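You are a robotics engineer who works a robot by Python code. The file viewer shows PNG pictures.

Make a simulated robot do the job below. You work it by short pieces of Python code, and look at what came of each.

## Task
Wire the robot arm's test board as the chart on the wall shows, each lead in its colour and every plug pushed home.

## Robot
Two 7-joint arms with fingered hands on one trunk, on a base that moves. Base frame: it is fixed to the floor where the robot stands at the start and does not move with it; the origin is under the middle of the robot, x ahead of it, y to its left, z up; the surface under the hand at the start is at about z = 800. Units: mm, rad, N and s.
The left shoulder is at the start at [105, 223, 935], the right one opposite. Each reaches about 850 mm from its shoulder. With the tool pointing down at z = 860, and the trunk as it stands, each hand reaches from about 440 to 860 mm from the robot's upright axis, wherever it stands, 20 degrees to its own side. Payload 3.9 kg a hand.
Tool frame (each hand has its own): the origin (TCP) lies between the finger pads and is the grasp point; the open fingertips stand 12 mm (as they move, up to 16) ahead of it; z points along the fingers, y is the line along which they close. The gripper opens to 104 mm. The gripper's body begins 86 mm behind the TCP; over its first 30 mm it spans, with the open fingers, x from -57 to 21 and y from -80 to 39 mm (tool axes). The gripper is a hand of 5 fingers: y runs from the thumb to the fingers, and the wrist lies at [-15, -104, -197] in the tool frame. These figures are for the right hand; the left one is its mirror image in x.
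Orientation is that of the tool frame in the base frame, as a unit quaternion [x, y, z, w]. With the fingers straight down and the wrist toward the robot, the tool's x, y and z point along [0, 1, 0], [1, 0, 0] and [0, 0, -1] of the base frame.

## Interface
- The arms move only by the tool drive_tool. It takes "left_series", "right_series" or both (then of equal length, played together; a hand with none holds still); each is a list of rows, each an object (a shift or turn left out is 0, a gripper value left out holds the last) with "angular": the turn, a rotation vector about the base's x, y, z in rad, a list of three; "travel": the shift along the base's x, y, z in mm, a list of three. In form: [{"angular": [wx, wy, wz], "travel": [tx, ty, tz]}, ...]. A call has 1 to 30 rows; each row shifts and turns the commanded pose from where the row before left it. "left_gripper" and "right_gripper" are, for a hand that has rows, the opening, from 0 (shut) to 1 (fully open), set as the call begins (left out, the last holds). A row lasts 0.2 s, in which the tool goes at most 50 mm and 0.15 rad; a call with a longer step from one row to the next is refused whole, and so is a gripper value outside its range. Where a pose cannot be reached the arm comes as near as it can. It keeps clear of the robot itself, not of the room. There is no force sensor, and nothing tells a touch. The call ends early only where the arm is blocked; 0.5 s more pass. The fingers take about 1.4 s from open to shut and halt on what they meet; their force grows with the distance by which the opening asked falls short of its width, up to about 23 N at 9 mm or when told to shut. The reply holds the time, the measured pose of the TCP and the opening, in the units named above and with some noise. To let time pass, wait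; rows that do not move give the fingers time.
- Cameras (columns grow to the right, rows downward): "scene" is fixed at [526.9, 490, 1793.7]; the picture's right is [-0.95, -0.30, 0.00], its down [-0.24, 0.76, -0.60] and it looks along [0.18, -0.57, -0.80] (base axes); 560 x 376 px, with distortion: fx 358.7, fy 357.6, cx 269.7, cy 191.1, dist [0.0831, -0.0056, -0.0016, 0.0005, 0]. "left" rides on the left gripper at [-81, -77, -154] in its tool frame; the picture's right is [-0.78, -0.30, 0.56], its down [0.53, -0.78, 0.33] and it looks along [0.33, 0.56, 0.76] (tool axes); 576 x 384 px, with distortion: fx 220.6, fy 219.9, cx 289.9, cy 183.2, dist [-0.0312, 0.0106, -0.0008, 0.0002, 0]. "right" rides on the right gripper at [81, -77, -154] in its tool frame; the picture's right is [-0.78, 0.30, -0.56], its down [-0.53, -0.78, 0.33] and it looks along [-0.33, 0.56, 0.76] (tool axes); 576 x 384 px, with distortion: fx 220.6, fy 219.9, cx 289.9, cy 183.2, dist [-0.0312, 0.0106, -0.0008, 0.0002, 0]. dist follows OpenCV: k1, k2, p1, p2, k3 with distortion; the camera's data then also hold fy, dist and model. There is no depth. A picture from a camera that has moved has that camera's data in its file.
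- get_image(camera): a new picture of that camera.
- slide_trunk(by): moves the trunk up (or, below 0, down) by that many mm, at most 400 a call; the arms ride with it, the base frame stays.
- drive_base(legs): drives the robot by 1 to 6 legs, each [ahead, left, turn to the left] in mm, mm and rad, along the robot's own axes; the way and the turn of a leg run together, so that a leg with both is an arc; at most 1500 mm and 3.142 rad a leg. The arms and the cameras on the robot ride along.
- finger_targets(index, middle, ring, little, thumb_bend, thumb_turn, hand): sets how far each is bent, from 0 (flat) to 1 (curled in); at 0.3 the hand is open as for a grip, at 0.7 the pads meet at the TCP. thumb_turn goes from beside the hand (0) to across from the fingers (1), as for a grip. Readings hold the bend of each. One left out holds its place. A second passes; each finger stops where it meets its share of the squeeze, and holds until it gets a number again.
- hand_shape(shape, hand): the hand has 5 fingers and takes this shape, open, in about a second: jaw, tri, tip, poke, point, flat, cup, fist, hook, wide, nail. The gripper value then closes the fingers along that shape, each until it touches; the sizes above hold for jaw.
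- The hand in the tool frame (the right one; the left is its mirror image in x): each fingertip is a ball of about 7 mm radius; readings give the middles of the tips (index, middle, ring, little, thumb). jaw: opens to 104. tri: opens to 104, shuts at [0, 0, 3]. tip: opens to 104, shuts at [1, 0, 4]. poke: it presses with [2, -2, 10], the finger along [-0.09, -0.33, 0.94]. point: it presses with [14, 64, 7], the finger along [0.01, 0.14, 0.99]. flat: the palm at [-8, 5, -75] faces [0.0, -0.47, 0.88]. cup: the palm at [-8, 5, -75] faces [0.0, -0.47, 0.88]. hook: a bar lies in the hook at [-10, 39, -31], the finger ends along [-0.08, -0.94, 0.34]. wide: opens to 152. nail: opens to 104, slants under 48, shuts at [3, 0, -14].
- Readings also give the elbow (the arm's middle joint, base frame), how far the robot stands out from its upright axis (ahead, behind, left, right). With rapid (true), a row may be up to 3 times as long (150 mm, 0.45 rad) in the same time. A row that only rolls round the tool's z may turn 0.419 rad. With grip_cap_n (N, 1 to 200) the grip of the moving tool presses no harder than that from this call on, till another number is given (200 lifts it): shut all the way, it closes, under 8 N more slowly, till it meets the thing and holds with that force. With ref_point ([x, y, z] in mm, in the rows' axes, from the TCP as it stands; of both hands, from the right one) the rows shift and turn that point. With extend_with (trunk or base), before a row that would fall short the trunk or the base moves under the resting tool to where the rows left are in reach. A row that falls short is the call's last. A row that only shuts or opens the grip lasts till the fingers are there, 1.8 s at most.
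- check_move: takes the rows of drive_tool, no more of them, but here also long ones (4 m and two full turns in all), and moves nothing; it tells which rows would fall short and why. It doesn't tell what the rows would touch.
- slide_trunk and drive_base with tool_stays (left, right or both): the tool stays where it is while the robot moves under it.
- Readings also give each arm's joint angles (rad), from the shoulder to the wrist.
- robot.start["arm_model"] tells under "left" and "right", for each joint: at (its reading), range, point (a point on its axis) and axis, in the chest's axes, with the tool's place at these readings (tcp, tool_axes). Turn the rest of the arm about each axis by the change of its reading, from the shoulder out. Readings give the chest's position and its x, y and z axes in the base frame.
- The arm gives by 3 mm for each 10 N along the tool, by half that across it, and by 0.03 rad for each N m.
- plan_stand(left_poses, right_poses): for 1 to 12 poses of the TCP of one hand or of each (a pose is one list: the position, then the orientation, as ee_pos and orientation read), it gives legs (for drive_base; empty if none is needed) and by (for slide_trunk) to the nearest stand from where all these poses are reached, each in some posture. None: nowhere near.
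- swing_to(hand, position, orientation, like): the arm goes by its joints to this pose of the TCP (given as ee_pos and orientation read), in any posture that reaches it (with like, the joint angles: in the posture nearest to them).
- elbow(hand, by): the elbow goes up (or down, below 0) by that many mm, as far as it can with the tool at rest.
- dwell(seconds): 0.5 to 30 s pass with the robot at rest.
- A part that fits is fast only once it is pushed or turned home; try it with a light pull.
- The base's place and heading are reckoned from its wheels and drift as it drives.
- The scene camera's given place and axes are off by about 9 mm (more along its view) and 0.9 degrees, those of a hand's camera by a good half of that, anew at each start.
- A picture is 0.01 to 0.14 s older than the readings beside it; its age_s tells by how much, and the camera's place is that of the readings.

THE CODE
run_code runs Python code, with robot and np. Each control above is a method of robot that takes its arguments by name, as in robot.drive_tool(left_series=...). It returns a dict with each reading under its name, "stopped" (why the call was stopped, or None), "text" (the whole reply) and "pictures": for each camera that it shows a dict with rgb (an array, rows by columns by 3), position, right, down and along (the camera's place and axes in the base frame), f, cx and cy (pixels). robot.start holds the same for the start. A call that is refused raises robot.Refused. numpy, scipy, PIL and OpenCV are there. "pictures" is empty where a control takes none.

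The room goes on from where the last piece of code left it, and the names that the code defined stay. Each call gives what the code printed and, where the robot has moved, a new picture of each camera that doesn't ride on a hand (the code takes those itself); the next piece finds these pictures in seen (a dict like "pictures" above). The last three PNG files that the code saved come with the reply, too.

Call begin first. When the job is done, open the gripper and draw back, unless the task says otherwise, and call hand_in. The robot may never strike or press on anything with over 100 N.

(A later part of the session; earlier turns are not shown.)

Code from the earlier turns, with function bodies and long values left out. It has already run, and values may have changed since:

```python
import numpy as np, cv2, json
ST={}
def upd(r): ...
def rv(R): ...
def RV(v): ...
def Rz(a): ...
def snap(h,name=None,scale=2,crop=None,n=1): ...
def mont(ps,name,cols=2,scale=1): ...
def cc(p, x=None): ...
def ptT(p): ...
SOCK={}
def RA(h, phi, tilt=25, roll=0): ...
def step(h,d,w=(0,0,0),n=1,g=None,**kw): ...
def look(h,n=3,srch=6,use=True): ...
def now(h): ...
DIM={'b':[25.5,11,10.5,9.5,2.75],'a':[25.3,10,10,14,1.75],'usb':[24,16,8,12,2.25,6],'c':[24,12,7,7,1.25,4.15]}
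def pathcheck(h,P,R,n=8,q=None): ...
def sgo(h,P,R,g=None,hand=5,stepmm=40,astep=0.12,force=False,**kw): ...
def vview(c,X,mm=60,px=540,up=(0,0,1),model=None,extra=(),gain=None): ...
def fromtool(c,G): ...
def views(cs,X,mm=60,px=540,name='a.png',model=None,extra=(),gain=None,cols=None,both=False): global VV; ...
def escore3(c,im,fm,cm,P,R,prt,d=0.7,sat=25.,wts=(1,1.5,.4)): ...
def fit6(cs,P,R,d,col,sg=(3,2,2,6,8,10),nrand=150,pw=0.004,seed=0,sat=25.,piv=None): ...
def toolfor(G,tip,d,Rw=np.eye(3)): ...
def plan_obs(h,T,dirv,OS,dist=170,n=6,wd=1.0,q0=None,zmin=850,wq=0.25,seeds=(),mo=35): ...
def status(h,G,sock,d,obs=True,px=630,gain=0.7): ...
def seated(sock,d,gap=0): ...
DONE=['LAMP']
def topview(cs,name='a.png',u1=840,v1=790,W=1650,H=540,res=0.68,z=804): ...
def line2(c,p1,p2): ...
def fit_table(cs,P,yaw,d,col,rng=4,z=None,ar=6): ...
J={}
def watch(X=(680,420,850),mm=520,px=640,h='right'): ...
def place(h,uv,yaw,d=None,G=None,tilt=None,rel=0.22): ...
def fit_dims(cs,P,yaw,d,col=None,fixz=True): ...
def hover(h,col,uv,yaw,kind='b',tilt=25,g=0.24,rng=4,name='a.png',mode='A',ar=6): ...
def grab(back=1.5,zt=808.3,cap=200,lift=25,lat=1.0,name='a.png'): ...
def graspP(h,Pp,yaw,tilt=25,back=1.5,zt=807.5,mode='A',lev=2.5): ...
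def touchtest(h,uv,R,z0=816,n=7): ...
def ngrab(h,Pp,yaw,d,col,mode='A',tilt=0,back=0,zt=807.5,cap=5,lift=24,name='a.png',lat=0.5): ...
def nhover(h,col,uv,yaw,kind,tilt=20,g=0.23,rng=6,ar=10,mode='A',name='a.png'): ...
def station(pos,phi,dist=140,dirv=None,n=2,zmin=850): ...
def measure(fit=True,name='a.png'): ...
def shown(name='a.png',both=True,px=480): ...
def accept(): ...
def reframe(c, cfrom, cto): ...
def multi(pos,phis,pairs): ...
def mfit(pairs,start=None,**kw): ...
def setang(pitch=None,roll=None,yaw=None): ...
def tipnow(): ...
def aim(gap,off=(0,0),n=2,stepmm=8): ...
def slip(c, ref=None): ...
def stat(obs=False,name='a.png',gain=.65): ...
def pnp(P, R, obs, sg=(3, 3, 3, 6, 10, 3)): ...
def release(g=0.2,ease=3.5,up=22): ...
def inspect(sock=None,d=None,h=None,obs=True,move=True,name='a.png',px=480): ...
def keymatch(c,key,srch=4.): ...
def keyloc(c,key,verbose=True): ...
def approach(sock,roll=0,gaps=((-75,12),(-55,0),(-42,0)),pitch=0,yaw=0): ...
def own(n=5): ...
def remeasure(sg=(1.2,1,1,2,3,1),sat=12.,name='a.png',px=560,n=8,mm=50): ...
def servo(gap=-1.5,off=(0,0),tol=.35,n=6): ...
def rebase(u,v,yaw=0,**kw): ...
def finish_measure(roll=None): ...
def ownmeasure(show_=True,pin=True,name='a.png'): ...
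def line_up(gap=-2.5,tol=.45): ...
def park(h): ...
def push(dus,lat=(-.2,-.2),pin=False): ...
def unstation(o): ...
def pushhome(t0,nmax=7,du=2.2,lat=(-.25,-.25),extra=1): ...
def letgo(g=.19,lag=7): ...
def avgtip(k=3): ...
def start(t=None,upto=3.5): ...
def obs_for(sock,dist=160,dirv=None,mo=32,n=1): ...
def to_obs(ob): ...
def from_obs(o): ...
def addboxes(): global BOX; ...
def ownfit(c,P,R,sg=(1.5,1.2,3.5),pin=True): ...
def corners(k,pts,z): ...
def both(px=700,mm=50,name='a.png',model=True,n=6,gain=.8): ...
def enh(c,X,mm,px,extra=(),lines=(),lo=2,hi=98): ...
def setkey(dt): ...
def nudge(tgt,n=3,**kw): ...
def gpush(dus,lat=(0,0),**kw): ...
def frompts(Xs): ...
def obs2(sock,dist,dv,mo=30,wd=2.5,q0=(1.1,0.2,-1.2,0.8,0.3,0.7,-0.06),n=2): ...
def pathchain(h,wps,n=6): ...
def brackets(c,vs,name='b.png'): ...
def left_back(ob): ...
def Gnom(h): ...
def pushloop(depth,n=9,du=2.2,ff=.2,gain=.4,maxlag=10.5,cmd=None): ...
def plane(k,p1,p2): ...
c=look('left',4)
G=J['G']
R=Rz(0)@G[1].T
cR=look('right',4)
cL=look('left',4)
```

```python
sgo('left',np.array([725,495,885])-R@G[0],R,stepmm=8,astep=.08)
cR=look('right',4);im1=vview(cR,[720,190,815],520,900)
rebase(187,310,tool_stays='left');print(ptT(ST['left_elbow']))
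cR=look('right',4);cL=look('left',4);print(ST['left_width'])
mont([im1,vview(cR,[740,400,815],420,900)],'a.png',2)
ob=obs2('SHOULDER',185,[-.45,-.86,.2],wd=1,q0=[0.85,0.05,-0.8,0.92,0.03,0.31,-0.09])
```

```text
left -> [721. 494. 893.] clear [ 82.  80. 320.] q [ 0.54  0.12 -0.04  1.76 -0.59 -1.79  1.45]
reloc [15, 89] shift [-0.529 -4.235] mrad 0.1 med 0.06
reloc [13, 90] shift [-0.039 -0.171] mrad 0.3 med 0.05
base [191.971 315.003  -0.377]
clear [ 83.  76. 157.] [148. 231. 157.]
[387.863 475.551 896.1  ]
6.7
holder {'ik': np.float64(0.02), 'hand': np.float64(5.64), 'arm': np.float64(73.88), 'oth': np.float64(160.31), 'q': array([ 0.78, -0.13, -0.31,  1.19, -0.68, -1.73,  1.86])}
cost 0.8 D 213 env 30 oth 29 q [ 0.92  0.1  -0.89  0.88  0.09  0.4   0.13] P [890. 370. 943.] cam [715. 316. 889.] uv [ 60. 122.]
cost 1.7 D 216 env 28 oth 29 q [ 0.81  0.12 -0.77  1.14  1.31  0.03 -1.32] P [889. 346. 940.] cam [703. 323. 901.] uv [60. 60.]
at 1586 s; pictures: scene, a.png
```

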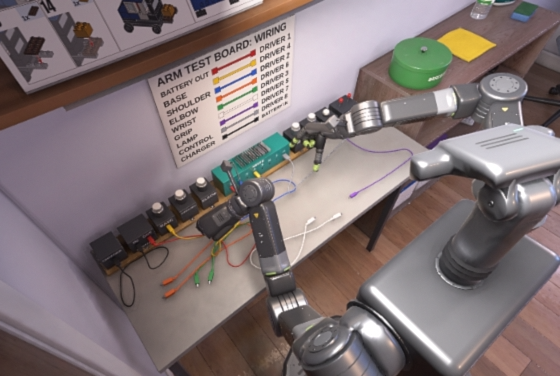

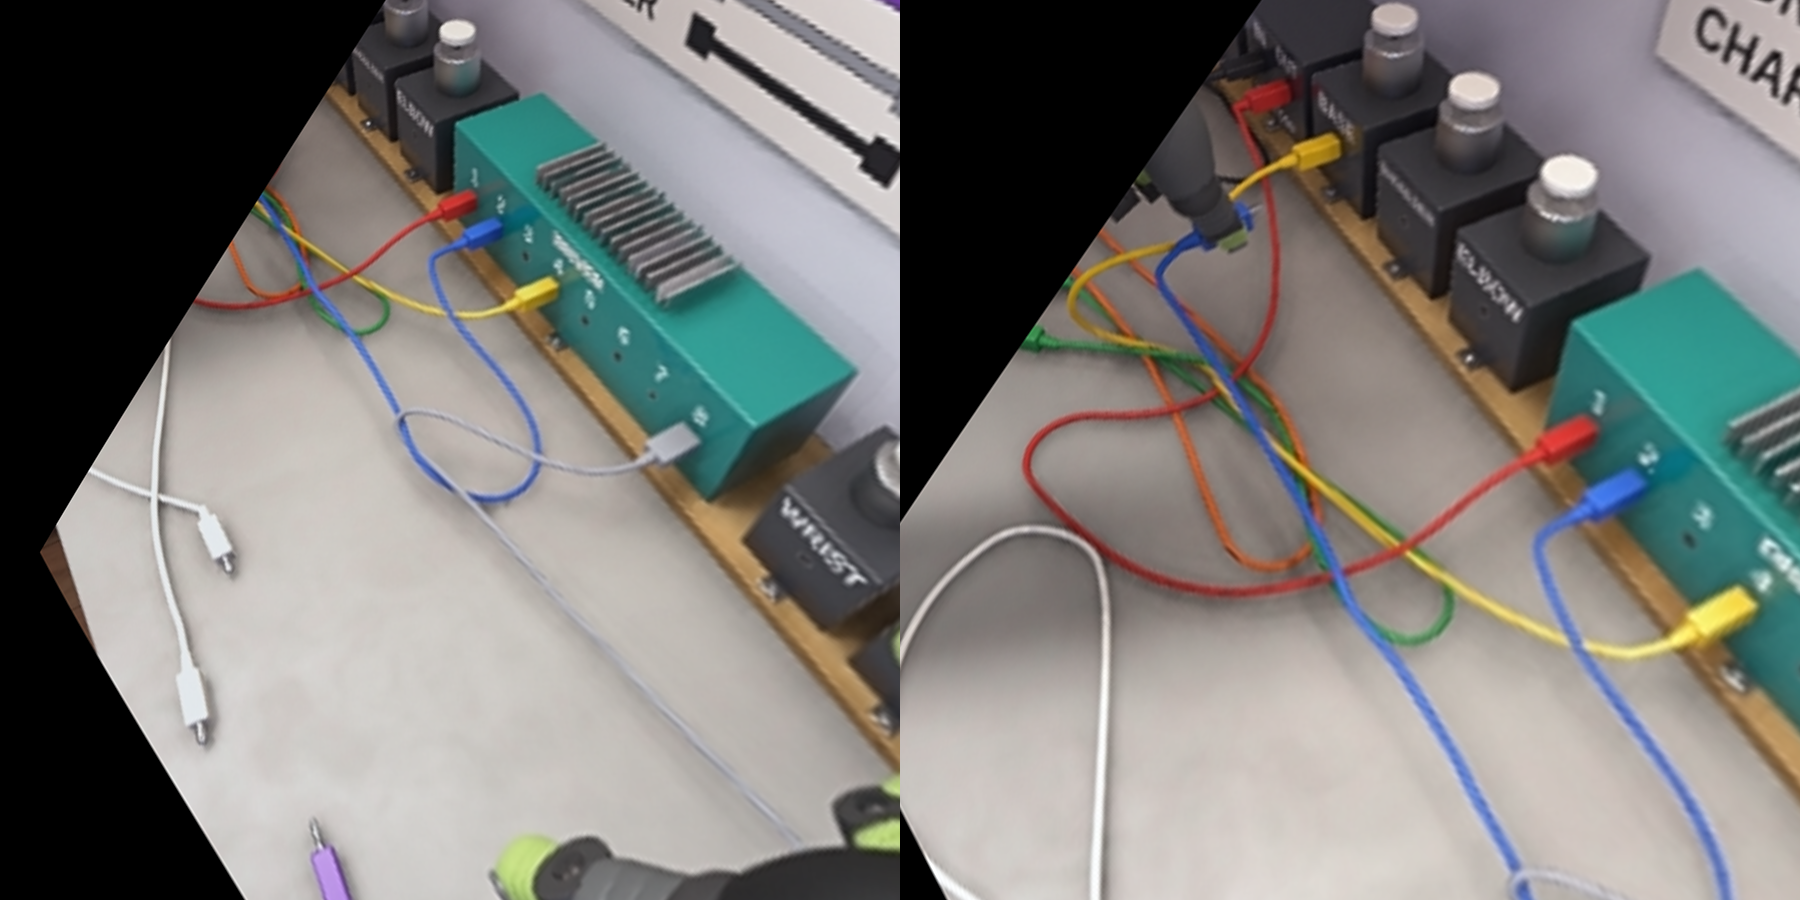

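```python
approach('SHOULDER')
to_obs(ob)
aim(-12);remeasure(sg=(2,1.5,1.5,4,5,3),name='b.png')
accept();aim(-7,n=1);upd(robot.dwell(seconds=.5));remeasure(sg=(1,.8,.8,1.5,2,1))
servo(gap=-1.5)
```

```text
left -> [725. 498. 868.] clear [ 56.  72. 166.] q [ 0.56 -0.07 -0.4   1.63 -0.72 -1.95  1.77]
gap -75 matches 17 bias [0.2 0.6 0.6]
gap -55 matches 13 bias [0.  0.7 0.8]
gap -42 matches 9 bias None
right -> [860. 261. 974.] clear [ 46.  69. 117.] q [ 0.64  0.17 -0.32  1.27 -1.14  0.52  1.09]
right -> [891. 371. 944.] clear [31. 77. 44.] q [ 0.78 -0.09 -0.34  0.89 -0.96  0.52  0.69]
tip [-12.5  -0.1   0.3]
keyloc 9 shift [ 0.01 -0.71  0.55] res [0.09 0.63]
fit6 d [-0.1 -0.8  0.1  3.  -2.6 -0.5] scores [0.449 0.449 0.448]
matches 14 0 tip-sock [-12.64  -0.42   1.93] [ 2.9 -2.5 -0.7] w 6.4
tip [-7.  -0.5  0.6]
keyloc 8 shift [0.   0.35 0.68] res [0.09 0.15]
fit6 d [-0.2  0.2  0.   0.4  0.2  0.2] scores [0.483 0.483 0.483]
matches 15 0 tip-sock [-7.27  0.3   1.2 ] [0.8 0.  0.6] w 7.1
err [ 5.77 -0.3  -1.2 ] [0.8 0.  0.6]
err [-1.   -0.2   0.77] [ 1.1 -0.3  0.5]
err [ 0.24  0.05 -0.48] [ 1.  -0.5  0.6]
err [ 0.2   0.13 -0.51] [ 1.  -0.4  0.7]
err [-0.24 -0.68  0.75] [ 1.1 -0.4  0.7]
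err [-0.3   0.93 -0.  ] [ 0.1 -0.2  0.8]
err [-0.14  0.29 -0.7 ]
at 1615 s; pictures: scene, b.png, a.png
```

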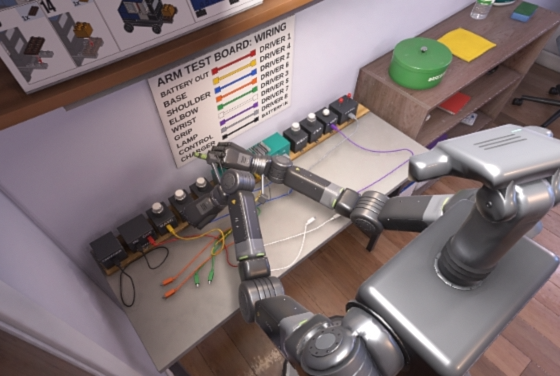

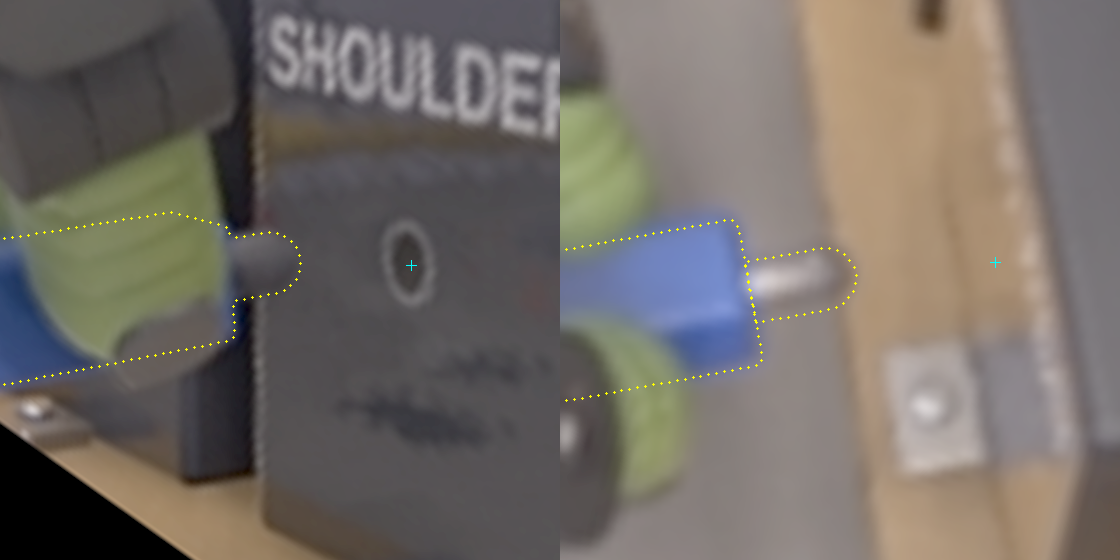

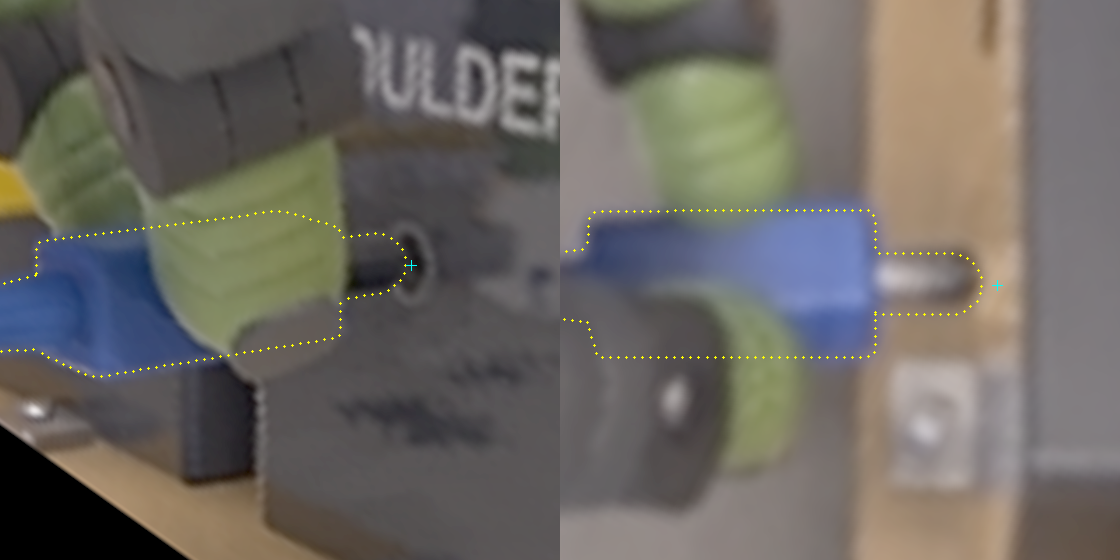

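```python
t=pushloop(9.5,n=10)
```

```text
depth [ 0.26 -0.05  0.18] [ 2.  -0.9  1.1] tips u [-22.9 -23.7] w 9.5 lag 0.6
depth [1.45 0.19 0.14] [2.4 1.5 1.2] tips u [-20.5 -21.5] w 9.1 lag 1.6
depth [2.42 0.5  0.02] [2.  0.1 1.5] tips u [-18.9 -20.8] w 7.4 lag 2.8
depth [3.94 0.26 0.07] [1.4 0.  1.7] tips u [-17.4 -18.5] w 6.7 lag 3.5
depth [ 3.64  0.24 -0.99] [1.6 0.1 2. ] tips u [-17.6 -18.7] w 6.7 lag 6.0
depth [ 7.08  0.03 -0.12] [0.9 0.3 2.2] tips u [-14.2 -15.3] w 6.7 lag 4.8
depth [ 9.15  0.07 -0.44] [0.5 0.5 2.2] tips u [-12.3 -13.4] w 6.7 lag 4.9
depth [ 9.44  0.22 -0.82] [0.4 0.9 2.4] tips u [-11.7 -12.8] w 6.7 lag 6.8
at 1626 s; pictures: scene, a.png
```

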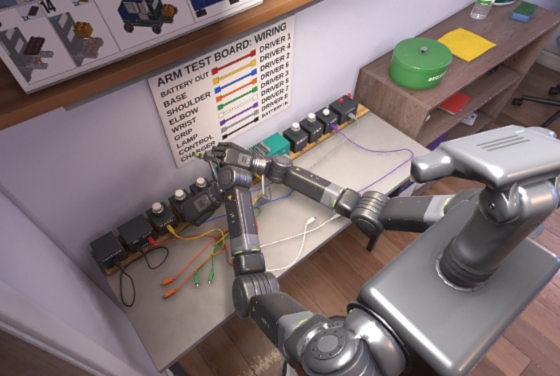

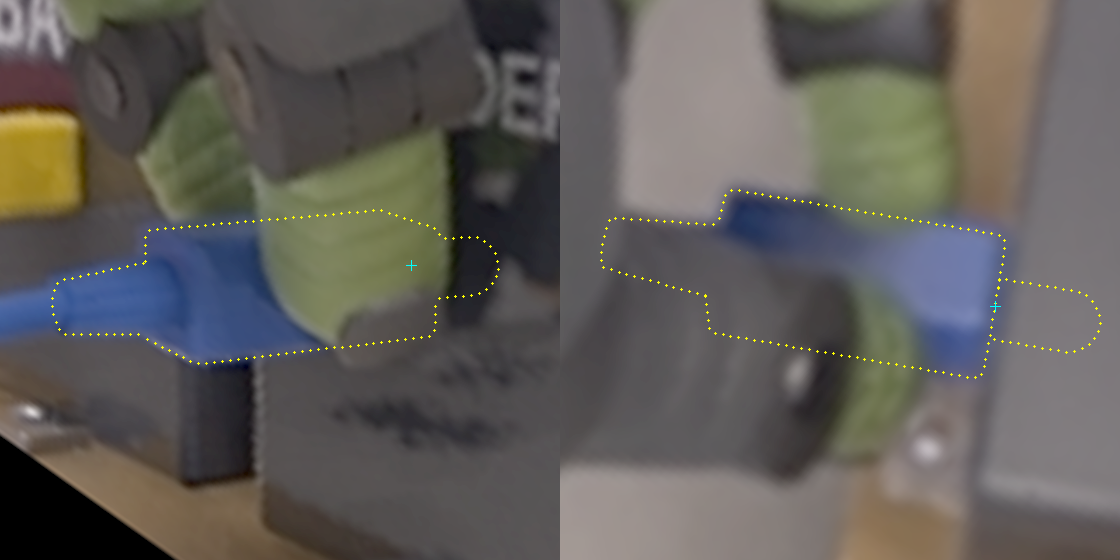

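```python
letgo(g=.19,lag=6.8);cs=inspect(obs=True,name='b.png');DONE.append('SHOULDER');addboxes()
KIND=dict(CHG='c',IN='c',OUT='b',BASE='b',SHOULDER='b',ELBOW='b',D1='b',D2='b',D3='b',D4='b',D5='b',D6='b',D7='a',D8='usb',WRIST='b',GRIP='b',LAMP='a',CONTROL='usb')
def check(c,socks,name='a.png',px=380,mm=46,cols=None):
    ims=[]
    for s in socks:
        d=DIM[KIND[s]];im=vview(c,SOCK[s]+[-13,0,0],mm,px,model=(seated(s,d),np.eye(3),d,(255,0,255)),gain=.75).copy();cv2.putText(im,s,(5,18),0,.6,(255,255,0),2);ims.append(im)
    mont(ims,name,cols or len(ims))
step('left',[-20,0,45],n=3)
check(look('right',10),['BASE','OUT','IN','CHG'],px=450)
```

```text
[27, 0]
at 1633 s; pictures: scene, b.png, a.png
```

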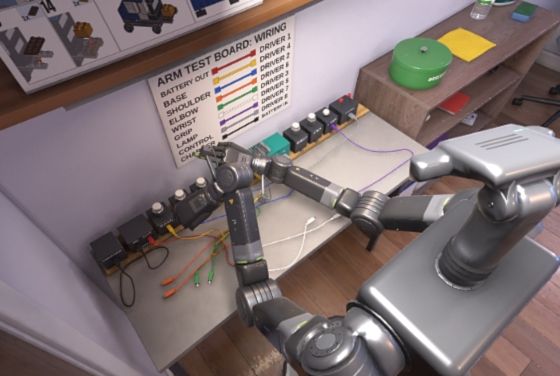

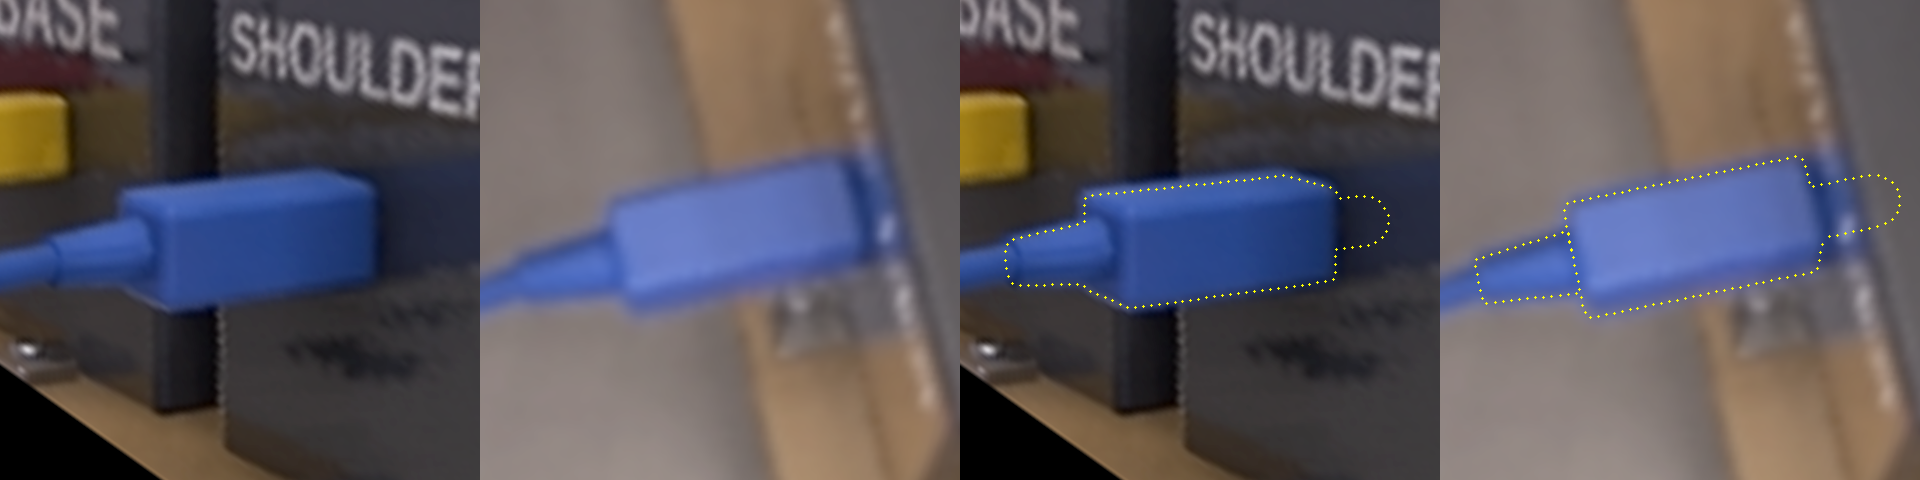

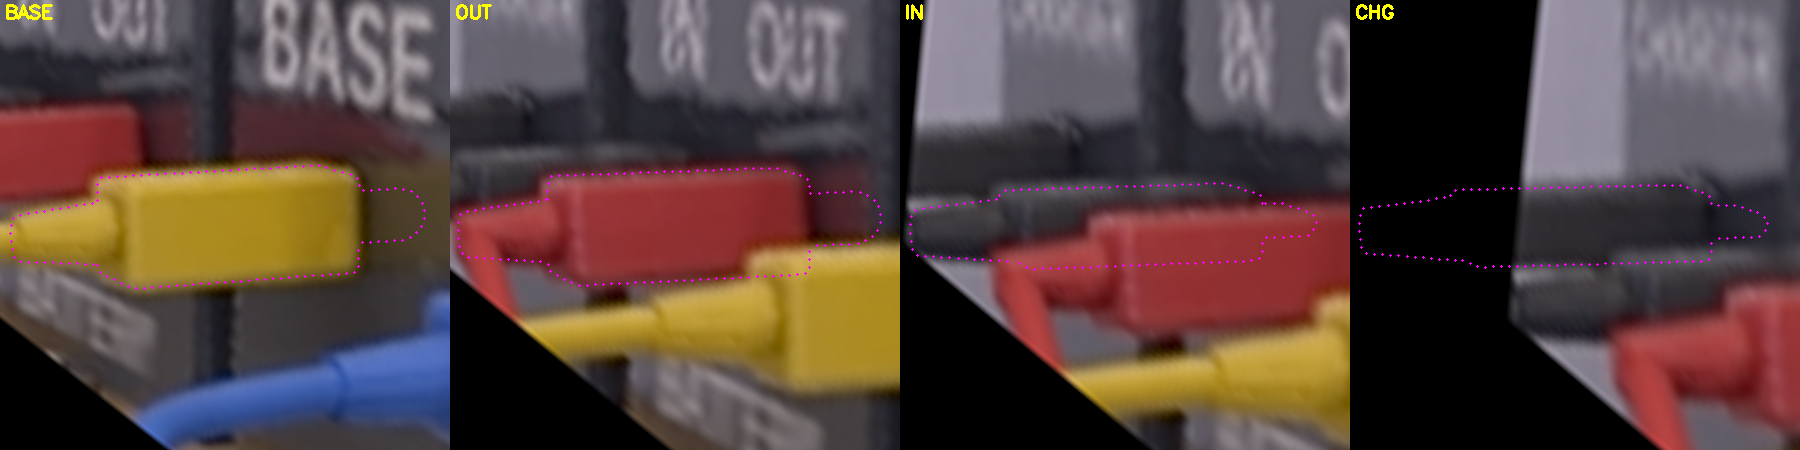

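```python
from_obs('right')
p,R=now('left');sgo('left',[735,600,960],RA('left',-15,25));c0=look('left',4)
sgo('left',[690,640,970],RA('left',-50,28));c1=look('left',4);print(ptT(ST['left_elbow']))
cR=look('right',4);cS=cc(snap('scene'))
topview([c0,c1,cR,cS]);
for bv in (0,):
    P,R=graspP('right',[568,32,804.8],88,25,2.5,811);print({k:np.round(v,2) for k,v in pathcheck('right',P,R).items()})
```

```text
right -> [860. 261. 973.] clear [ 43.  76. 151.] q [ 0.68  0.26 -0.48  1.26 -0.86  0.44  0.95]
right -> [669. 124. 981.] clear [154. 247. 225.] q [ 1.74  1.15 -1.78  2.06  1.21 -0.74  1.24]
left -> [734. 600. 960.] clear [107.  72. 320.] q [ 0.66  0.17 -0.16  1.89 -0.36 -1.95  1.33]
left -> [690. 641. 971.] clear [ 93.  46. 416.] q [ 0.48  0.38  0.18  2.09  0.32 -1.77  0.84]
[356.6  659.34 897.2 ]
{'ik': np.float64(0.01), 'hand': np.float64(3.22), 'arm': np.float64(176.33), 'oth': np.float64(427.73), 'q': array([ 1.3 ,  1.45, -1.92,  2.13,  0.41, -0.36,  1.57])}
at 1642 s; pictures: scene, a.png
```

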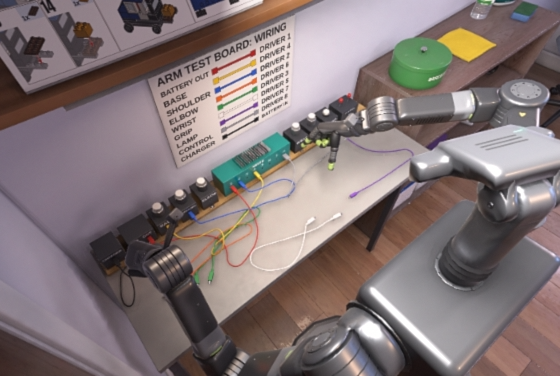

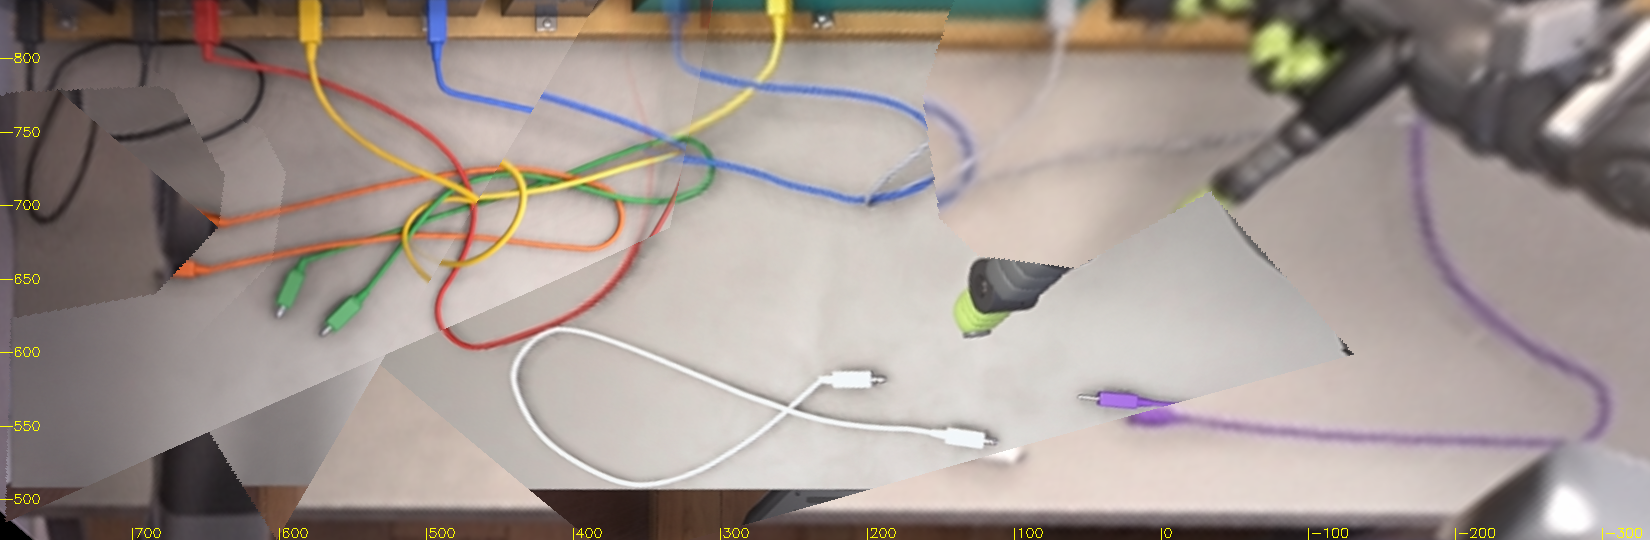

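```python
sgo('left',[700,470,985],RA('left',-65,28));print(ptT(ST['left_elbow']))
hover('right','purple',(568,31),88,kind='a',rng=4)
```

```text
left -> [702. 470. 984.] clear [140.  75. 264.] q [ 0.62  0.23 -0.2   2.1   0.27 -1.81  0.95]
[402.117 605.742 904.6  ]
right -> [566. -13. 876.] clear [ 66. 232. 423.] q [ 1.5   1.64 -1.9   2.17  1.08 -0.41  0.93]
plug [568.6  30.9] yaw 82.7 score 0.62
matches 36 29 bias [0.5 0.8 0.4] clear [ 30. 201. 421.]
at 1649 s; pictures: scene, a.png
```

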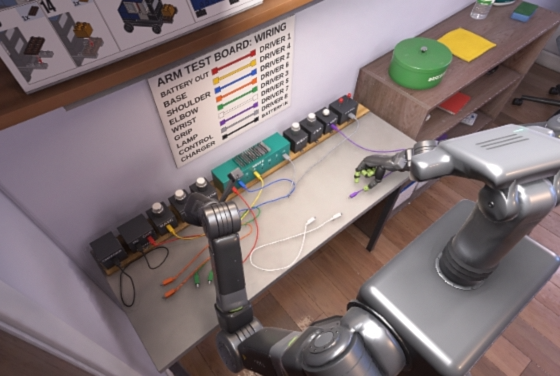

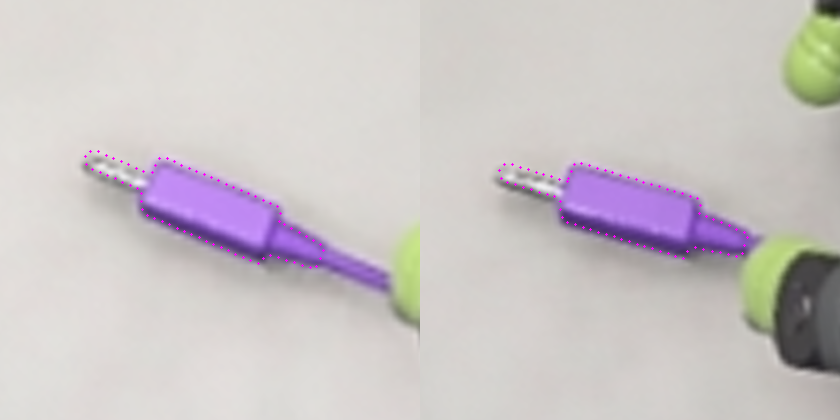

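```python
grab(back=2.5,zt=808.3,name='b.png')
assert ST['right_width']>2
G=J['G'];step('right',[0,0,45],n=4);R=Rz(50)@G[1].T
sgo('right',np.array([670,110,890])-R@G[0],R,stepmm=14,astep=.08)
ob=obs2('D7',200,[-.42,.88,.22],wd=1.3,q0=[0.85,0.05,-0.8,0.92,0.03,0.31,-0.09])
p,R=now('left');Rm=RV(rv(ob['R']@R.T)/2)@R;Rq=RV(rv(ob['R']@R.T)*.75)@R;dv=np.array([0,ob['P'][1]-279,0])
WP=[([800,400,1020]+dv,R),([850,370,1010]+dv,Rm),([872,340,1000]+dv,Rq),(ob['P']+[-3,30,20],ob['R']),(ob['P'],ob['R'])];print(*pathchain('left',WP))
```

```text
tips [[588.3, 25.9, 809.9], [548.6, 30.0, 808.6]]
width 4.6 [1.3, 9.2, 3.9] [0.7, -10.5, 3.2]
right -> [668. 105. 898.] clear [ 88. 227. 227.] q [ 1.45  0.97 -1.74  2.19  0.49 -1.36  2.26]
holder {'ik': np.float64(0.03), 'hand': np.float64(2.03), 'arm': np.float64(159.71), 'oth': np.float64(138.81), 'q': array([ 1.41,  0.22, -1.71,  1.16,  0.75, -1.72,  2.7 ])}
cost 0.6 D 221 env 30 oth 30 q [ 0.84  0.21 -0.81  1.08 -0.06  0.25  0.06] P [890. 293. 951.] cam [715. 338. 889.] uv [515.  60.]
cost 1.3 D 227 env 29 oth 31 q [ 0.9   0.29 -0.97  1.18  1.    0.11 -0.82] P [888. 302. 946.] cam [706. 336. 903.] uv [516.  59.]
[[  0. 102.  70. 218.]
 [  0.  62.  53. 134.]
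 [  0.  43.  50. 134.]
 [  0.  33.  57. 171.]
 [  0.  30.  82. 202.]] [ 0.8   0.17 -0.7   1.08 -0.39  0.26  0.29]
at 1661 s; pictures: scene, b.png
```

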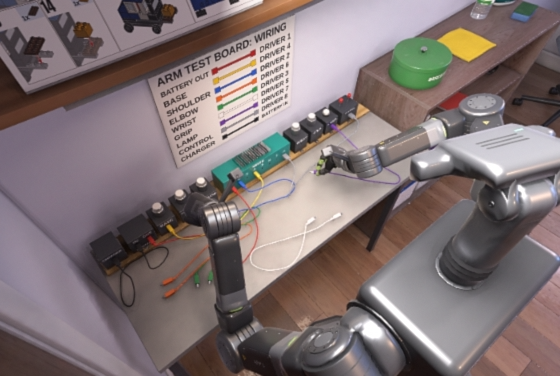

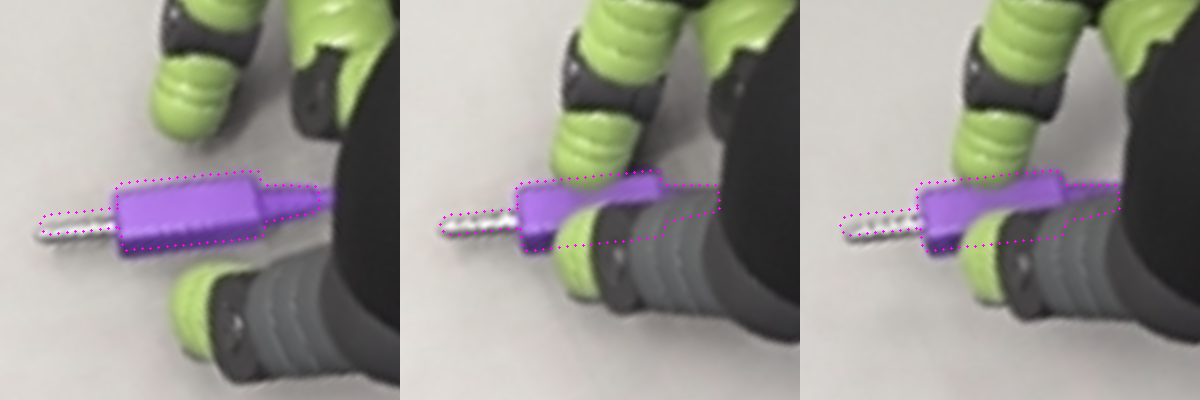

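```python
HG=((-78,22),(-58,16),(-42,8))
approach('D7',gaps=HG)
for P_,R_ in WP: sgo('left',P_,R_,astep=.09)
aim(-12);remeasure(sg=(2,1.5,1.5,4,5,3),mm=64)
```

```text
right -> [717. 147. 874.] clear [ 58. 199. 133.] q [ 1.32  0.4  -1.57  1.64  0.68 -2.01  2.85]
gap -78 matches 16 bias [-0.1  1.7 -0.1]
gap -58 matches 15 bias [-0.8  0.4  0.9]
gap -42 matches 14 bias [ 0.   0.4 -0.3]
left -> [ 800.  414. 1021.] clear [103.  96. 122.] q [ 0.95  0.22 -0.44  1.67  0.33 -1.65  1.1 ]
left -> [ 850.  384. 1012.] clear [63. 51. 13.] q [ 0.84  0.37 -0.71  1.67  0.05 -0.83  0.74]
Traceback (most recent call last):
  File "code221", line 3, in <module>
    for P_,R_ in WP: sgo('left',P_,R_,astep=.09)
                     ~~~^^^^^^^^^^^^^^^^^^^^^^^^
  File "code32", line 15, in sgo
    if not force and (pc['hand']<hand or pc['arm']<5 or pc['oth']<10): raise RuntimeError('path %s %s'%(h,pc))
                                                                       ^^^^^^^^^^^^^^^^^^^^^^^^^^^^^^^^^^^^^^^
RuntimeError: path left {'ik': np.float64(0.0007470793429961918), 'hand': np.float64(43.245358842515316), 'arm': np.float64(48.97084940816191), 'oth': np.float64(0.762385070636455), 'q': array([ 0.837,  0.374, -0.8  ,  1.492, -0.149, -0.337,  0.609])}
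at 1672 s; pictures: scene
```

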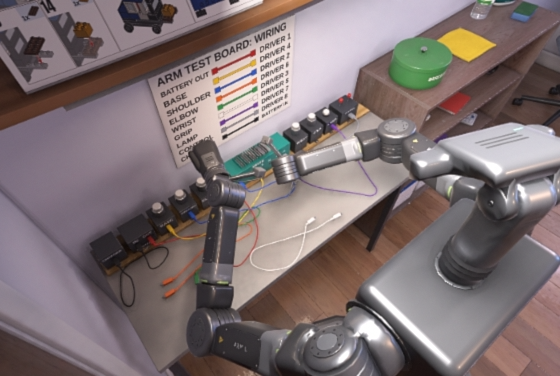

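```python
for dv_ in (25,45):
    WP2=[([860,384+dv_,1005],Rm),([875,360+dv_,990],Rq),(ob['P']+[-3,40+dv_,20],ob['R']),(ob['P'],ob['R'])];print(*pathchain('left',WP2))
```

```text
[[ 0. 52. 35. 17.]
 [ 0. 40. 33. 28.]
 [ 0. 33. 39. 55.]
 [ 0. 30. 71. 52.]] [ 0.81  0.16 -0.72  1.08 -0.34  0.26  0.25]
[[ 0. 52. 19. 20.]
 [ 0. 40. 18. 48.]
 [ 0. 33. 24. 73.]
 [ 0. 30. 57. 52.]] [ 0.81  0.17 -0.73  1.08 -0.28  0.26  0.21]
at 1672 s; pictures: none, as the robot has not moved
```

```python
dv_=25;WP2=[([860,384+dv_,1005],Rm),([875,360+dv_,990],Rq),(ob['P']+[-3,40+dv_,20],ob['R']),(ob['P'],ob['R'])]
for P_,R_ in WP2: sgo('left',P_,R_,astep=.07)
aim(-12);remeasure(sg=(2,1.5,1.5,4,5,3),mm=64)
```

```text
left -> [ 861.  409. 1005.] clear [53. 35. 35.] q [ 0.84  0.42 -0.69  1.64  0.12 -0.77  0.72]
left -> [873. 385. 990.] clear [43. 34. 46.] q [ 0.81  0.44 -0.77  1.5  -0.08 -0.27  0.56]
left -> [888. 358. 972.] clear [34. 60. 94.] q [ 0.82  0.35 -0.76  1.2  -0.29  0.27  0.35]
left -> [889. 292. 951.] clear [30. 83. 51.] q [ 0.8   0.17 -0.71  1.09 -0.32  0.25  0.24]
tip [-10.6  -0.3  -0.5]
keyloc 5 shift [-0.95 -0.47 -0.09] res [0.03 0.06]
fit6 d [ 0.   0.7 -0.6  0.6 -0.2 -0.6] scores [0.385 0.385 0.383]
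matches 75 0 tip-sock [-11.52   0.19  -1.06] [ 0.7 -0.1 -0.6] w 4.5
at 1679 s; pictures: scene, a.png
```

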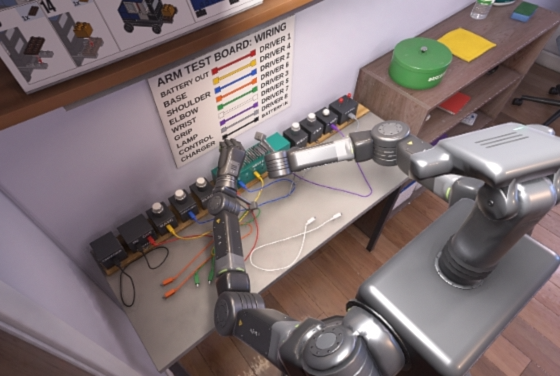

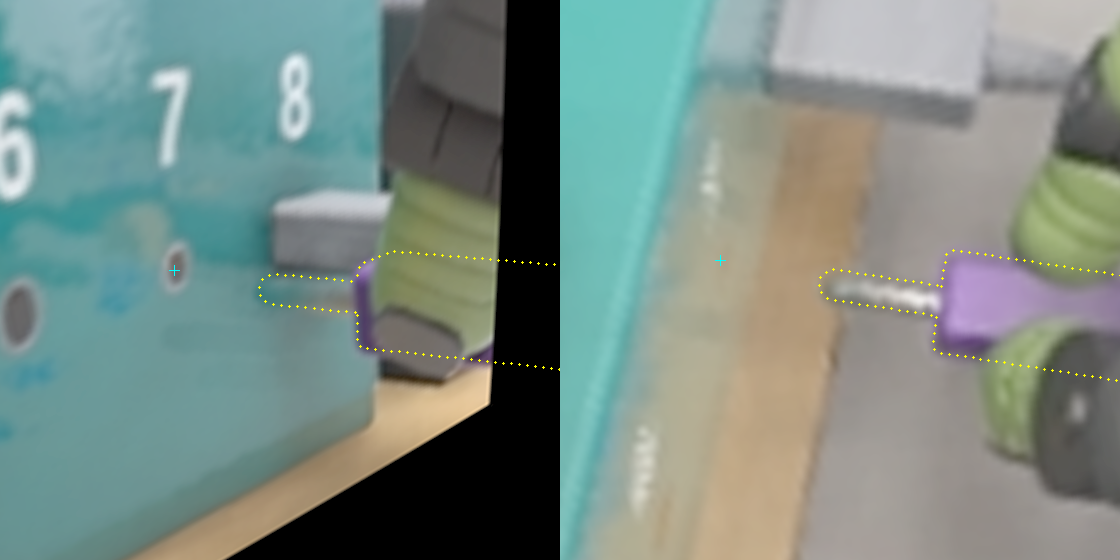

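```python
servo(gap=-1.3,off=(-.15,.25),tol=.3);remeasure(sg=(1,.7,.7,1,1.5,.5),px=700,mm=44)
```

```text
err [10.22 -0.34  1.31] [ 0.7 -0.1 -0.6]
err [-0.71 -0.71  0.27] [ 0.3 -0.9 -0.6]
err [0.19 0.69 0.64] [-0.  -0.8 -0.6]
err [ 0.04  0.11 -0.11] [-0.1 -1.  -0.8]
keyloc 5 shift [-0.07  0.05  0.01] res [0.07 0.08]
fit6 d [-0.1  0.1 -0.  -0.1 -0.2 -0.1] scores [0.47 0.47 0.47]
matches 73 4 tip-sock [-1.34 -0.27  0.37] [-0.1 -1.  -0.8] w 4.0
at 1684 s; pictures: scene, a.png
```

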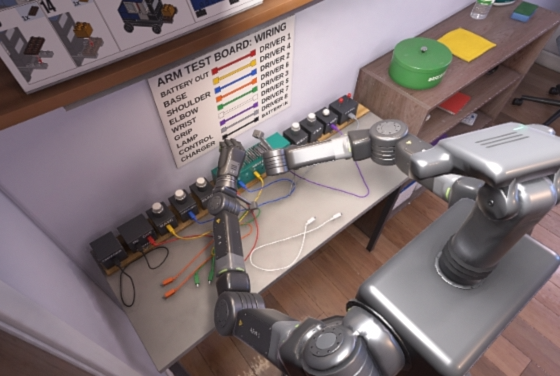

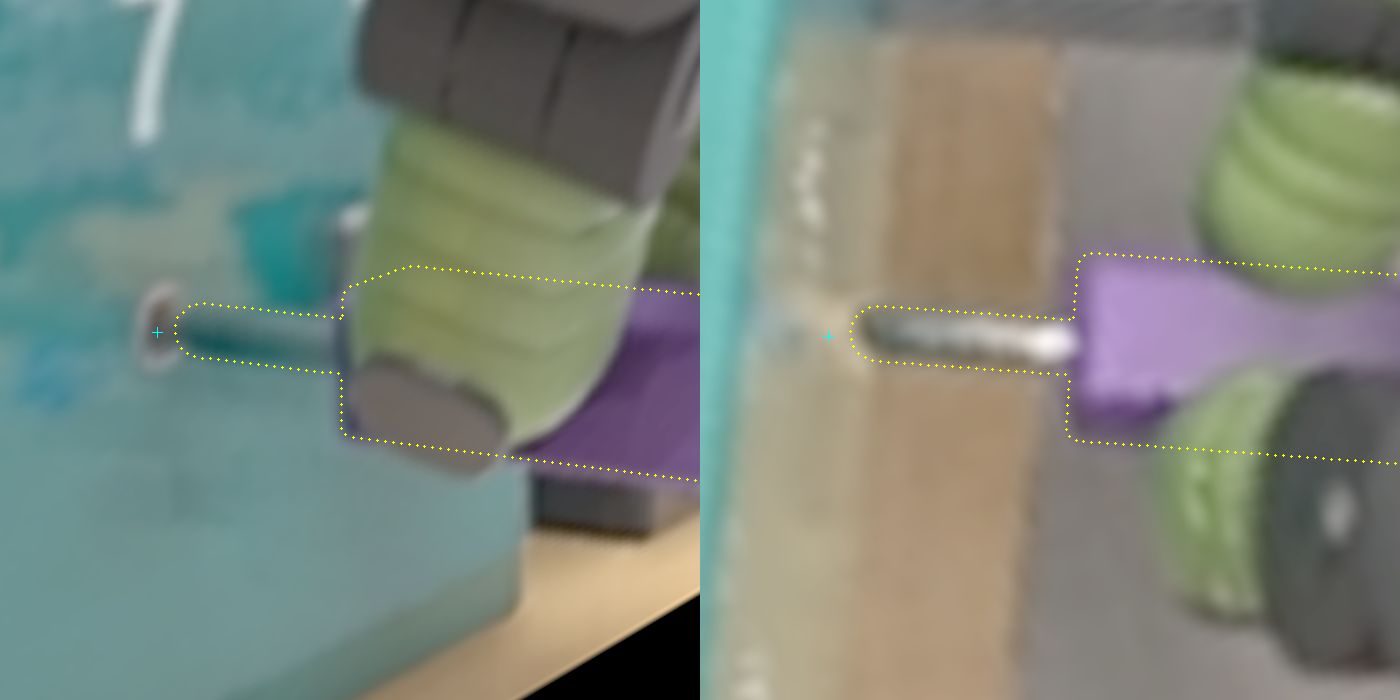

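```python
t=pushloop(14,n=12)
```

```text
depth [0.42 1.07 0.55] [-0.  -0.4 -1. ] tips u [-27.4 -26.7] w 4.1 lag 0.4
depth [1.17 0.04 0.34] [-1.5  0.9 -1.1] tips u [-26.2 -25.4] w 4.1 lag 1.9
depth [3.3  0.89 1.04] [-1.6 -0.5 -1. ] tips u [-23.6 -24.9] w 3.5 lag 2.0
depth [2.92 0.12 0.51] [-1.9 -1.1 -1. ] tips u [-20.9 -24.4] w 0.3 lag 4.5
depth [2.99 0.13 0.49] [-1.7 -0.5 -0.9] tips u [-18.6 -22.5] w 0.3 lag 6.7
depth [ 3.04 -0.17  0.11] [-2.1 -1.  -1. ] tips u [-17.6 -22.6] w 0.3 lag 8.8
depth [ 2.82 -0.79 -0.01] [-2.3  0.3 -1. ] tips u [-14.5 -20.9] w 0.3 lag 11.2
at 1695 s; pictures: scene, a.png
```

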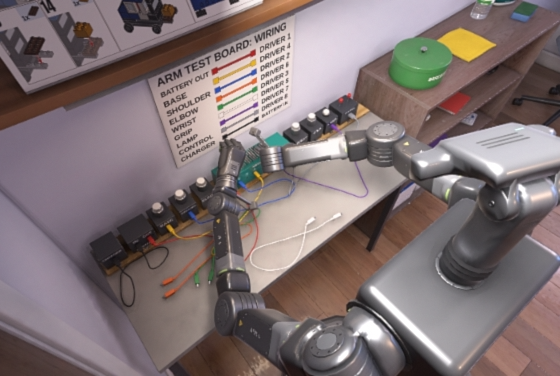

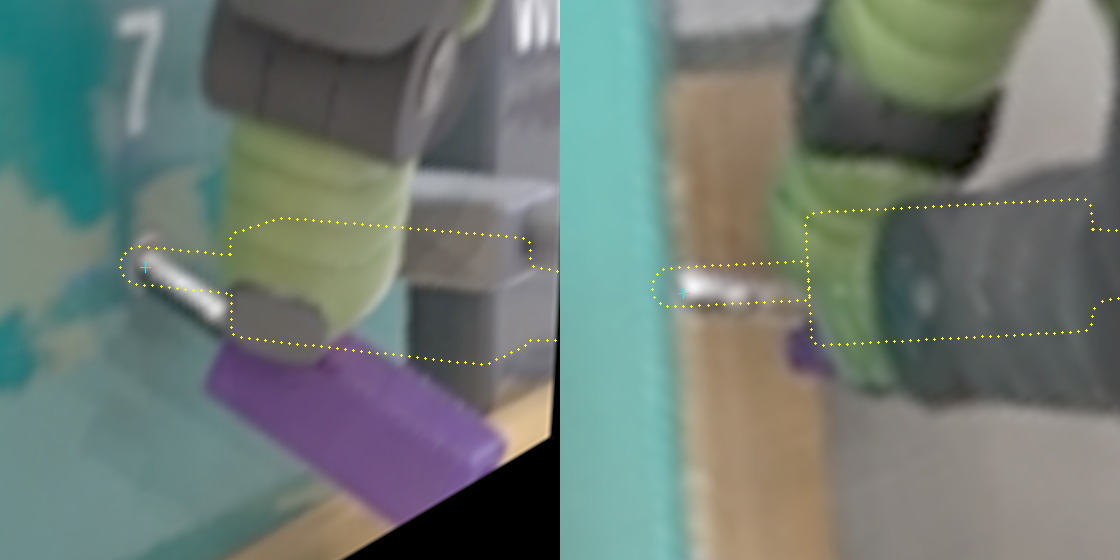

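```python
p,R=now('left');c=look('left',2,use=False)
# turn the observer about its camera, toward the robot and down
Rn=RV(np.radians(7)*np.array([1.,0,0]))@Rz(-8);cp=c['position'];Pn=cp+Rn@(p-cp)
print(Pn.round(),{k:np.round(v,1) for k,v in pathcheck('left',Pn+[0,15,25],Rn@R).items()})
cO=look('left',8);cH=look('right',6,use=False)
print((cH['tips'][[0,4]]@cH['Rt'].T+cH['Pt']).round(1))
views([cO,cH],SOCK['D7']+[-22,0,-10],mm=90,px=800)
```

```text
[881. 262. 942.] {'ik': np.float64(0.0), 'hand': np.float64(30.9), 'arm': np.float64(85.4), 'oth': np.float64(13.1), 'q': array([ 1. ,  0.3, -1. ,  1.1, -0.3,  0.3,  0.4])}
[[811.2 145.3 850.1]
 [804.8 152.1 850.2]]
at 1695 s; pictures: a.png
```

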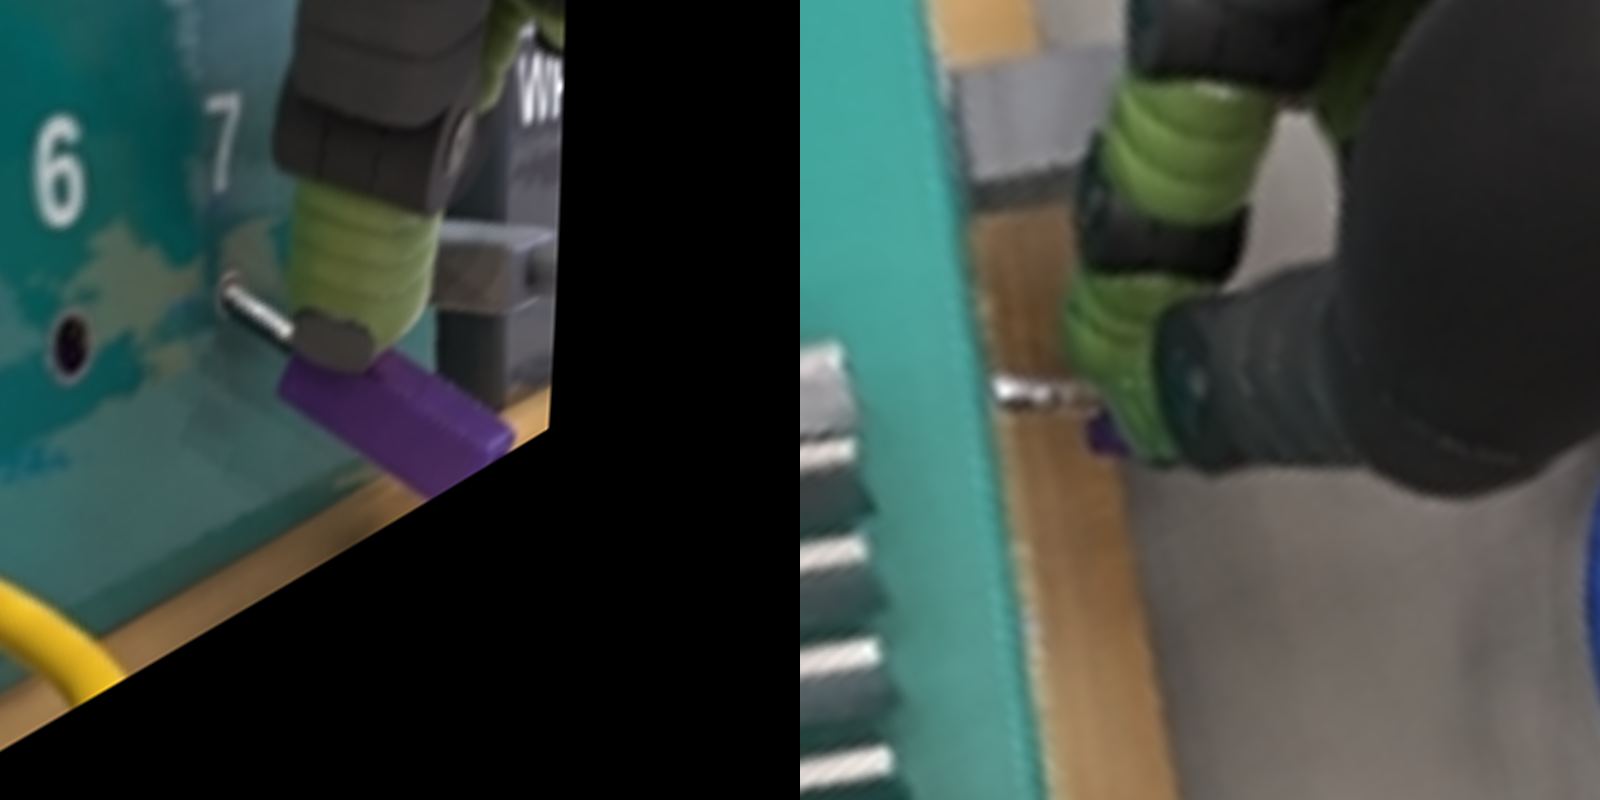

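```python
step('right',[-6,0,12],n=4);step('right',[-8,0,6],n=2,g=.2);upd(robot.dwell(seconds=.5))
cO=look('left',8);cH=own(6)
views([cO,cH],SOCK['D7']+[-22,0,-10],mm=90,px=800)
```

```text
keyloc 5 shift [-0.48 -0.09 -0.04] res [0.03 0.05]
at 1697 s; pictures: scene, a.png
```

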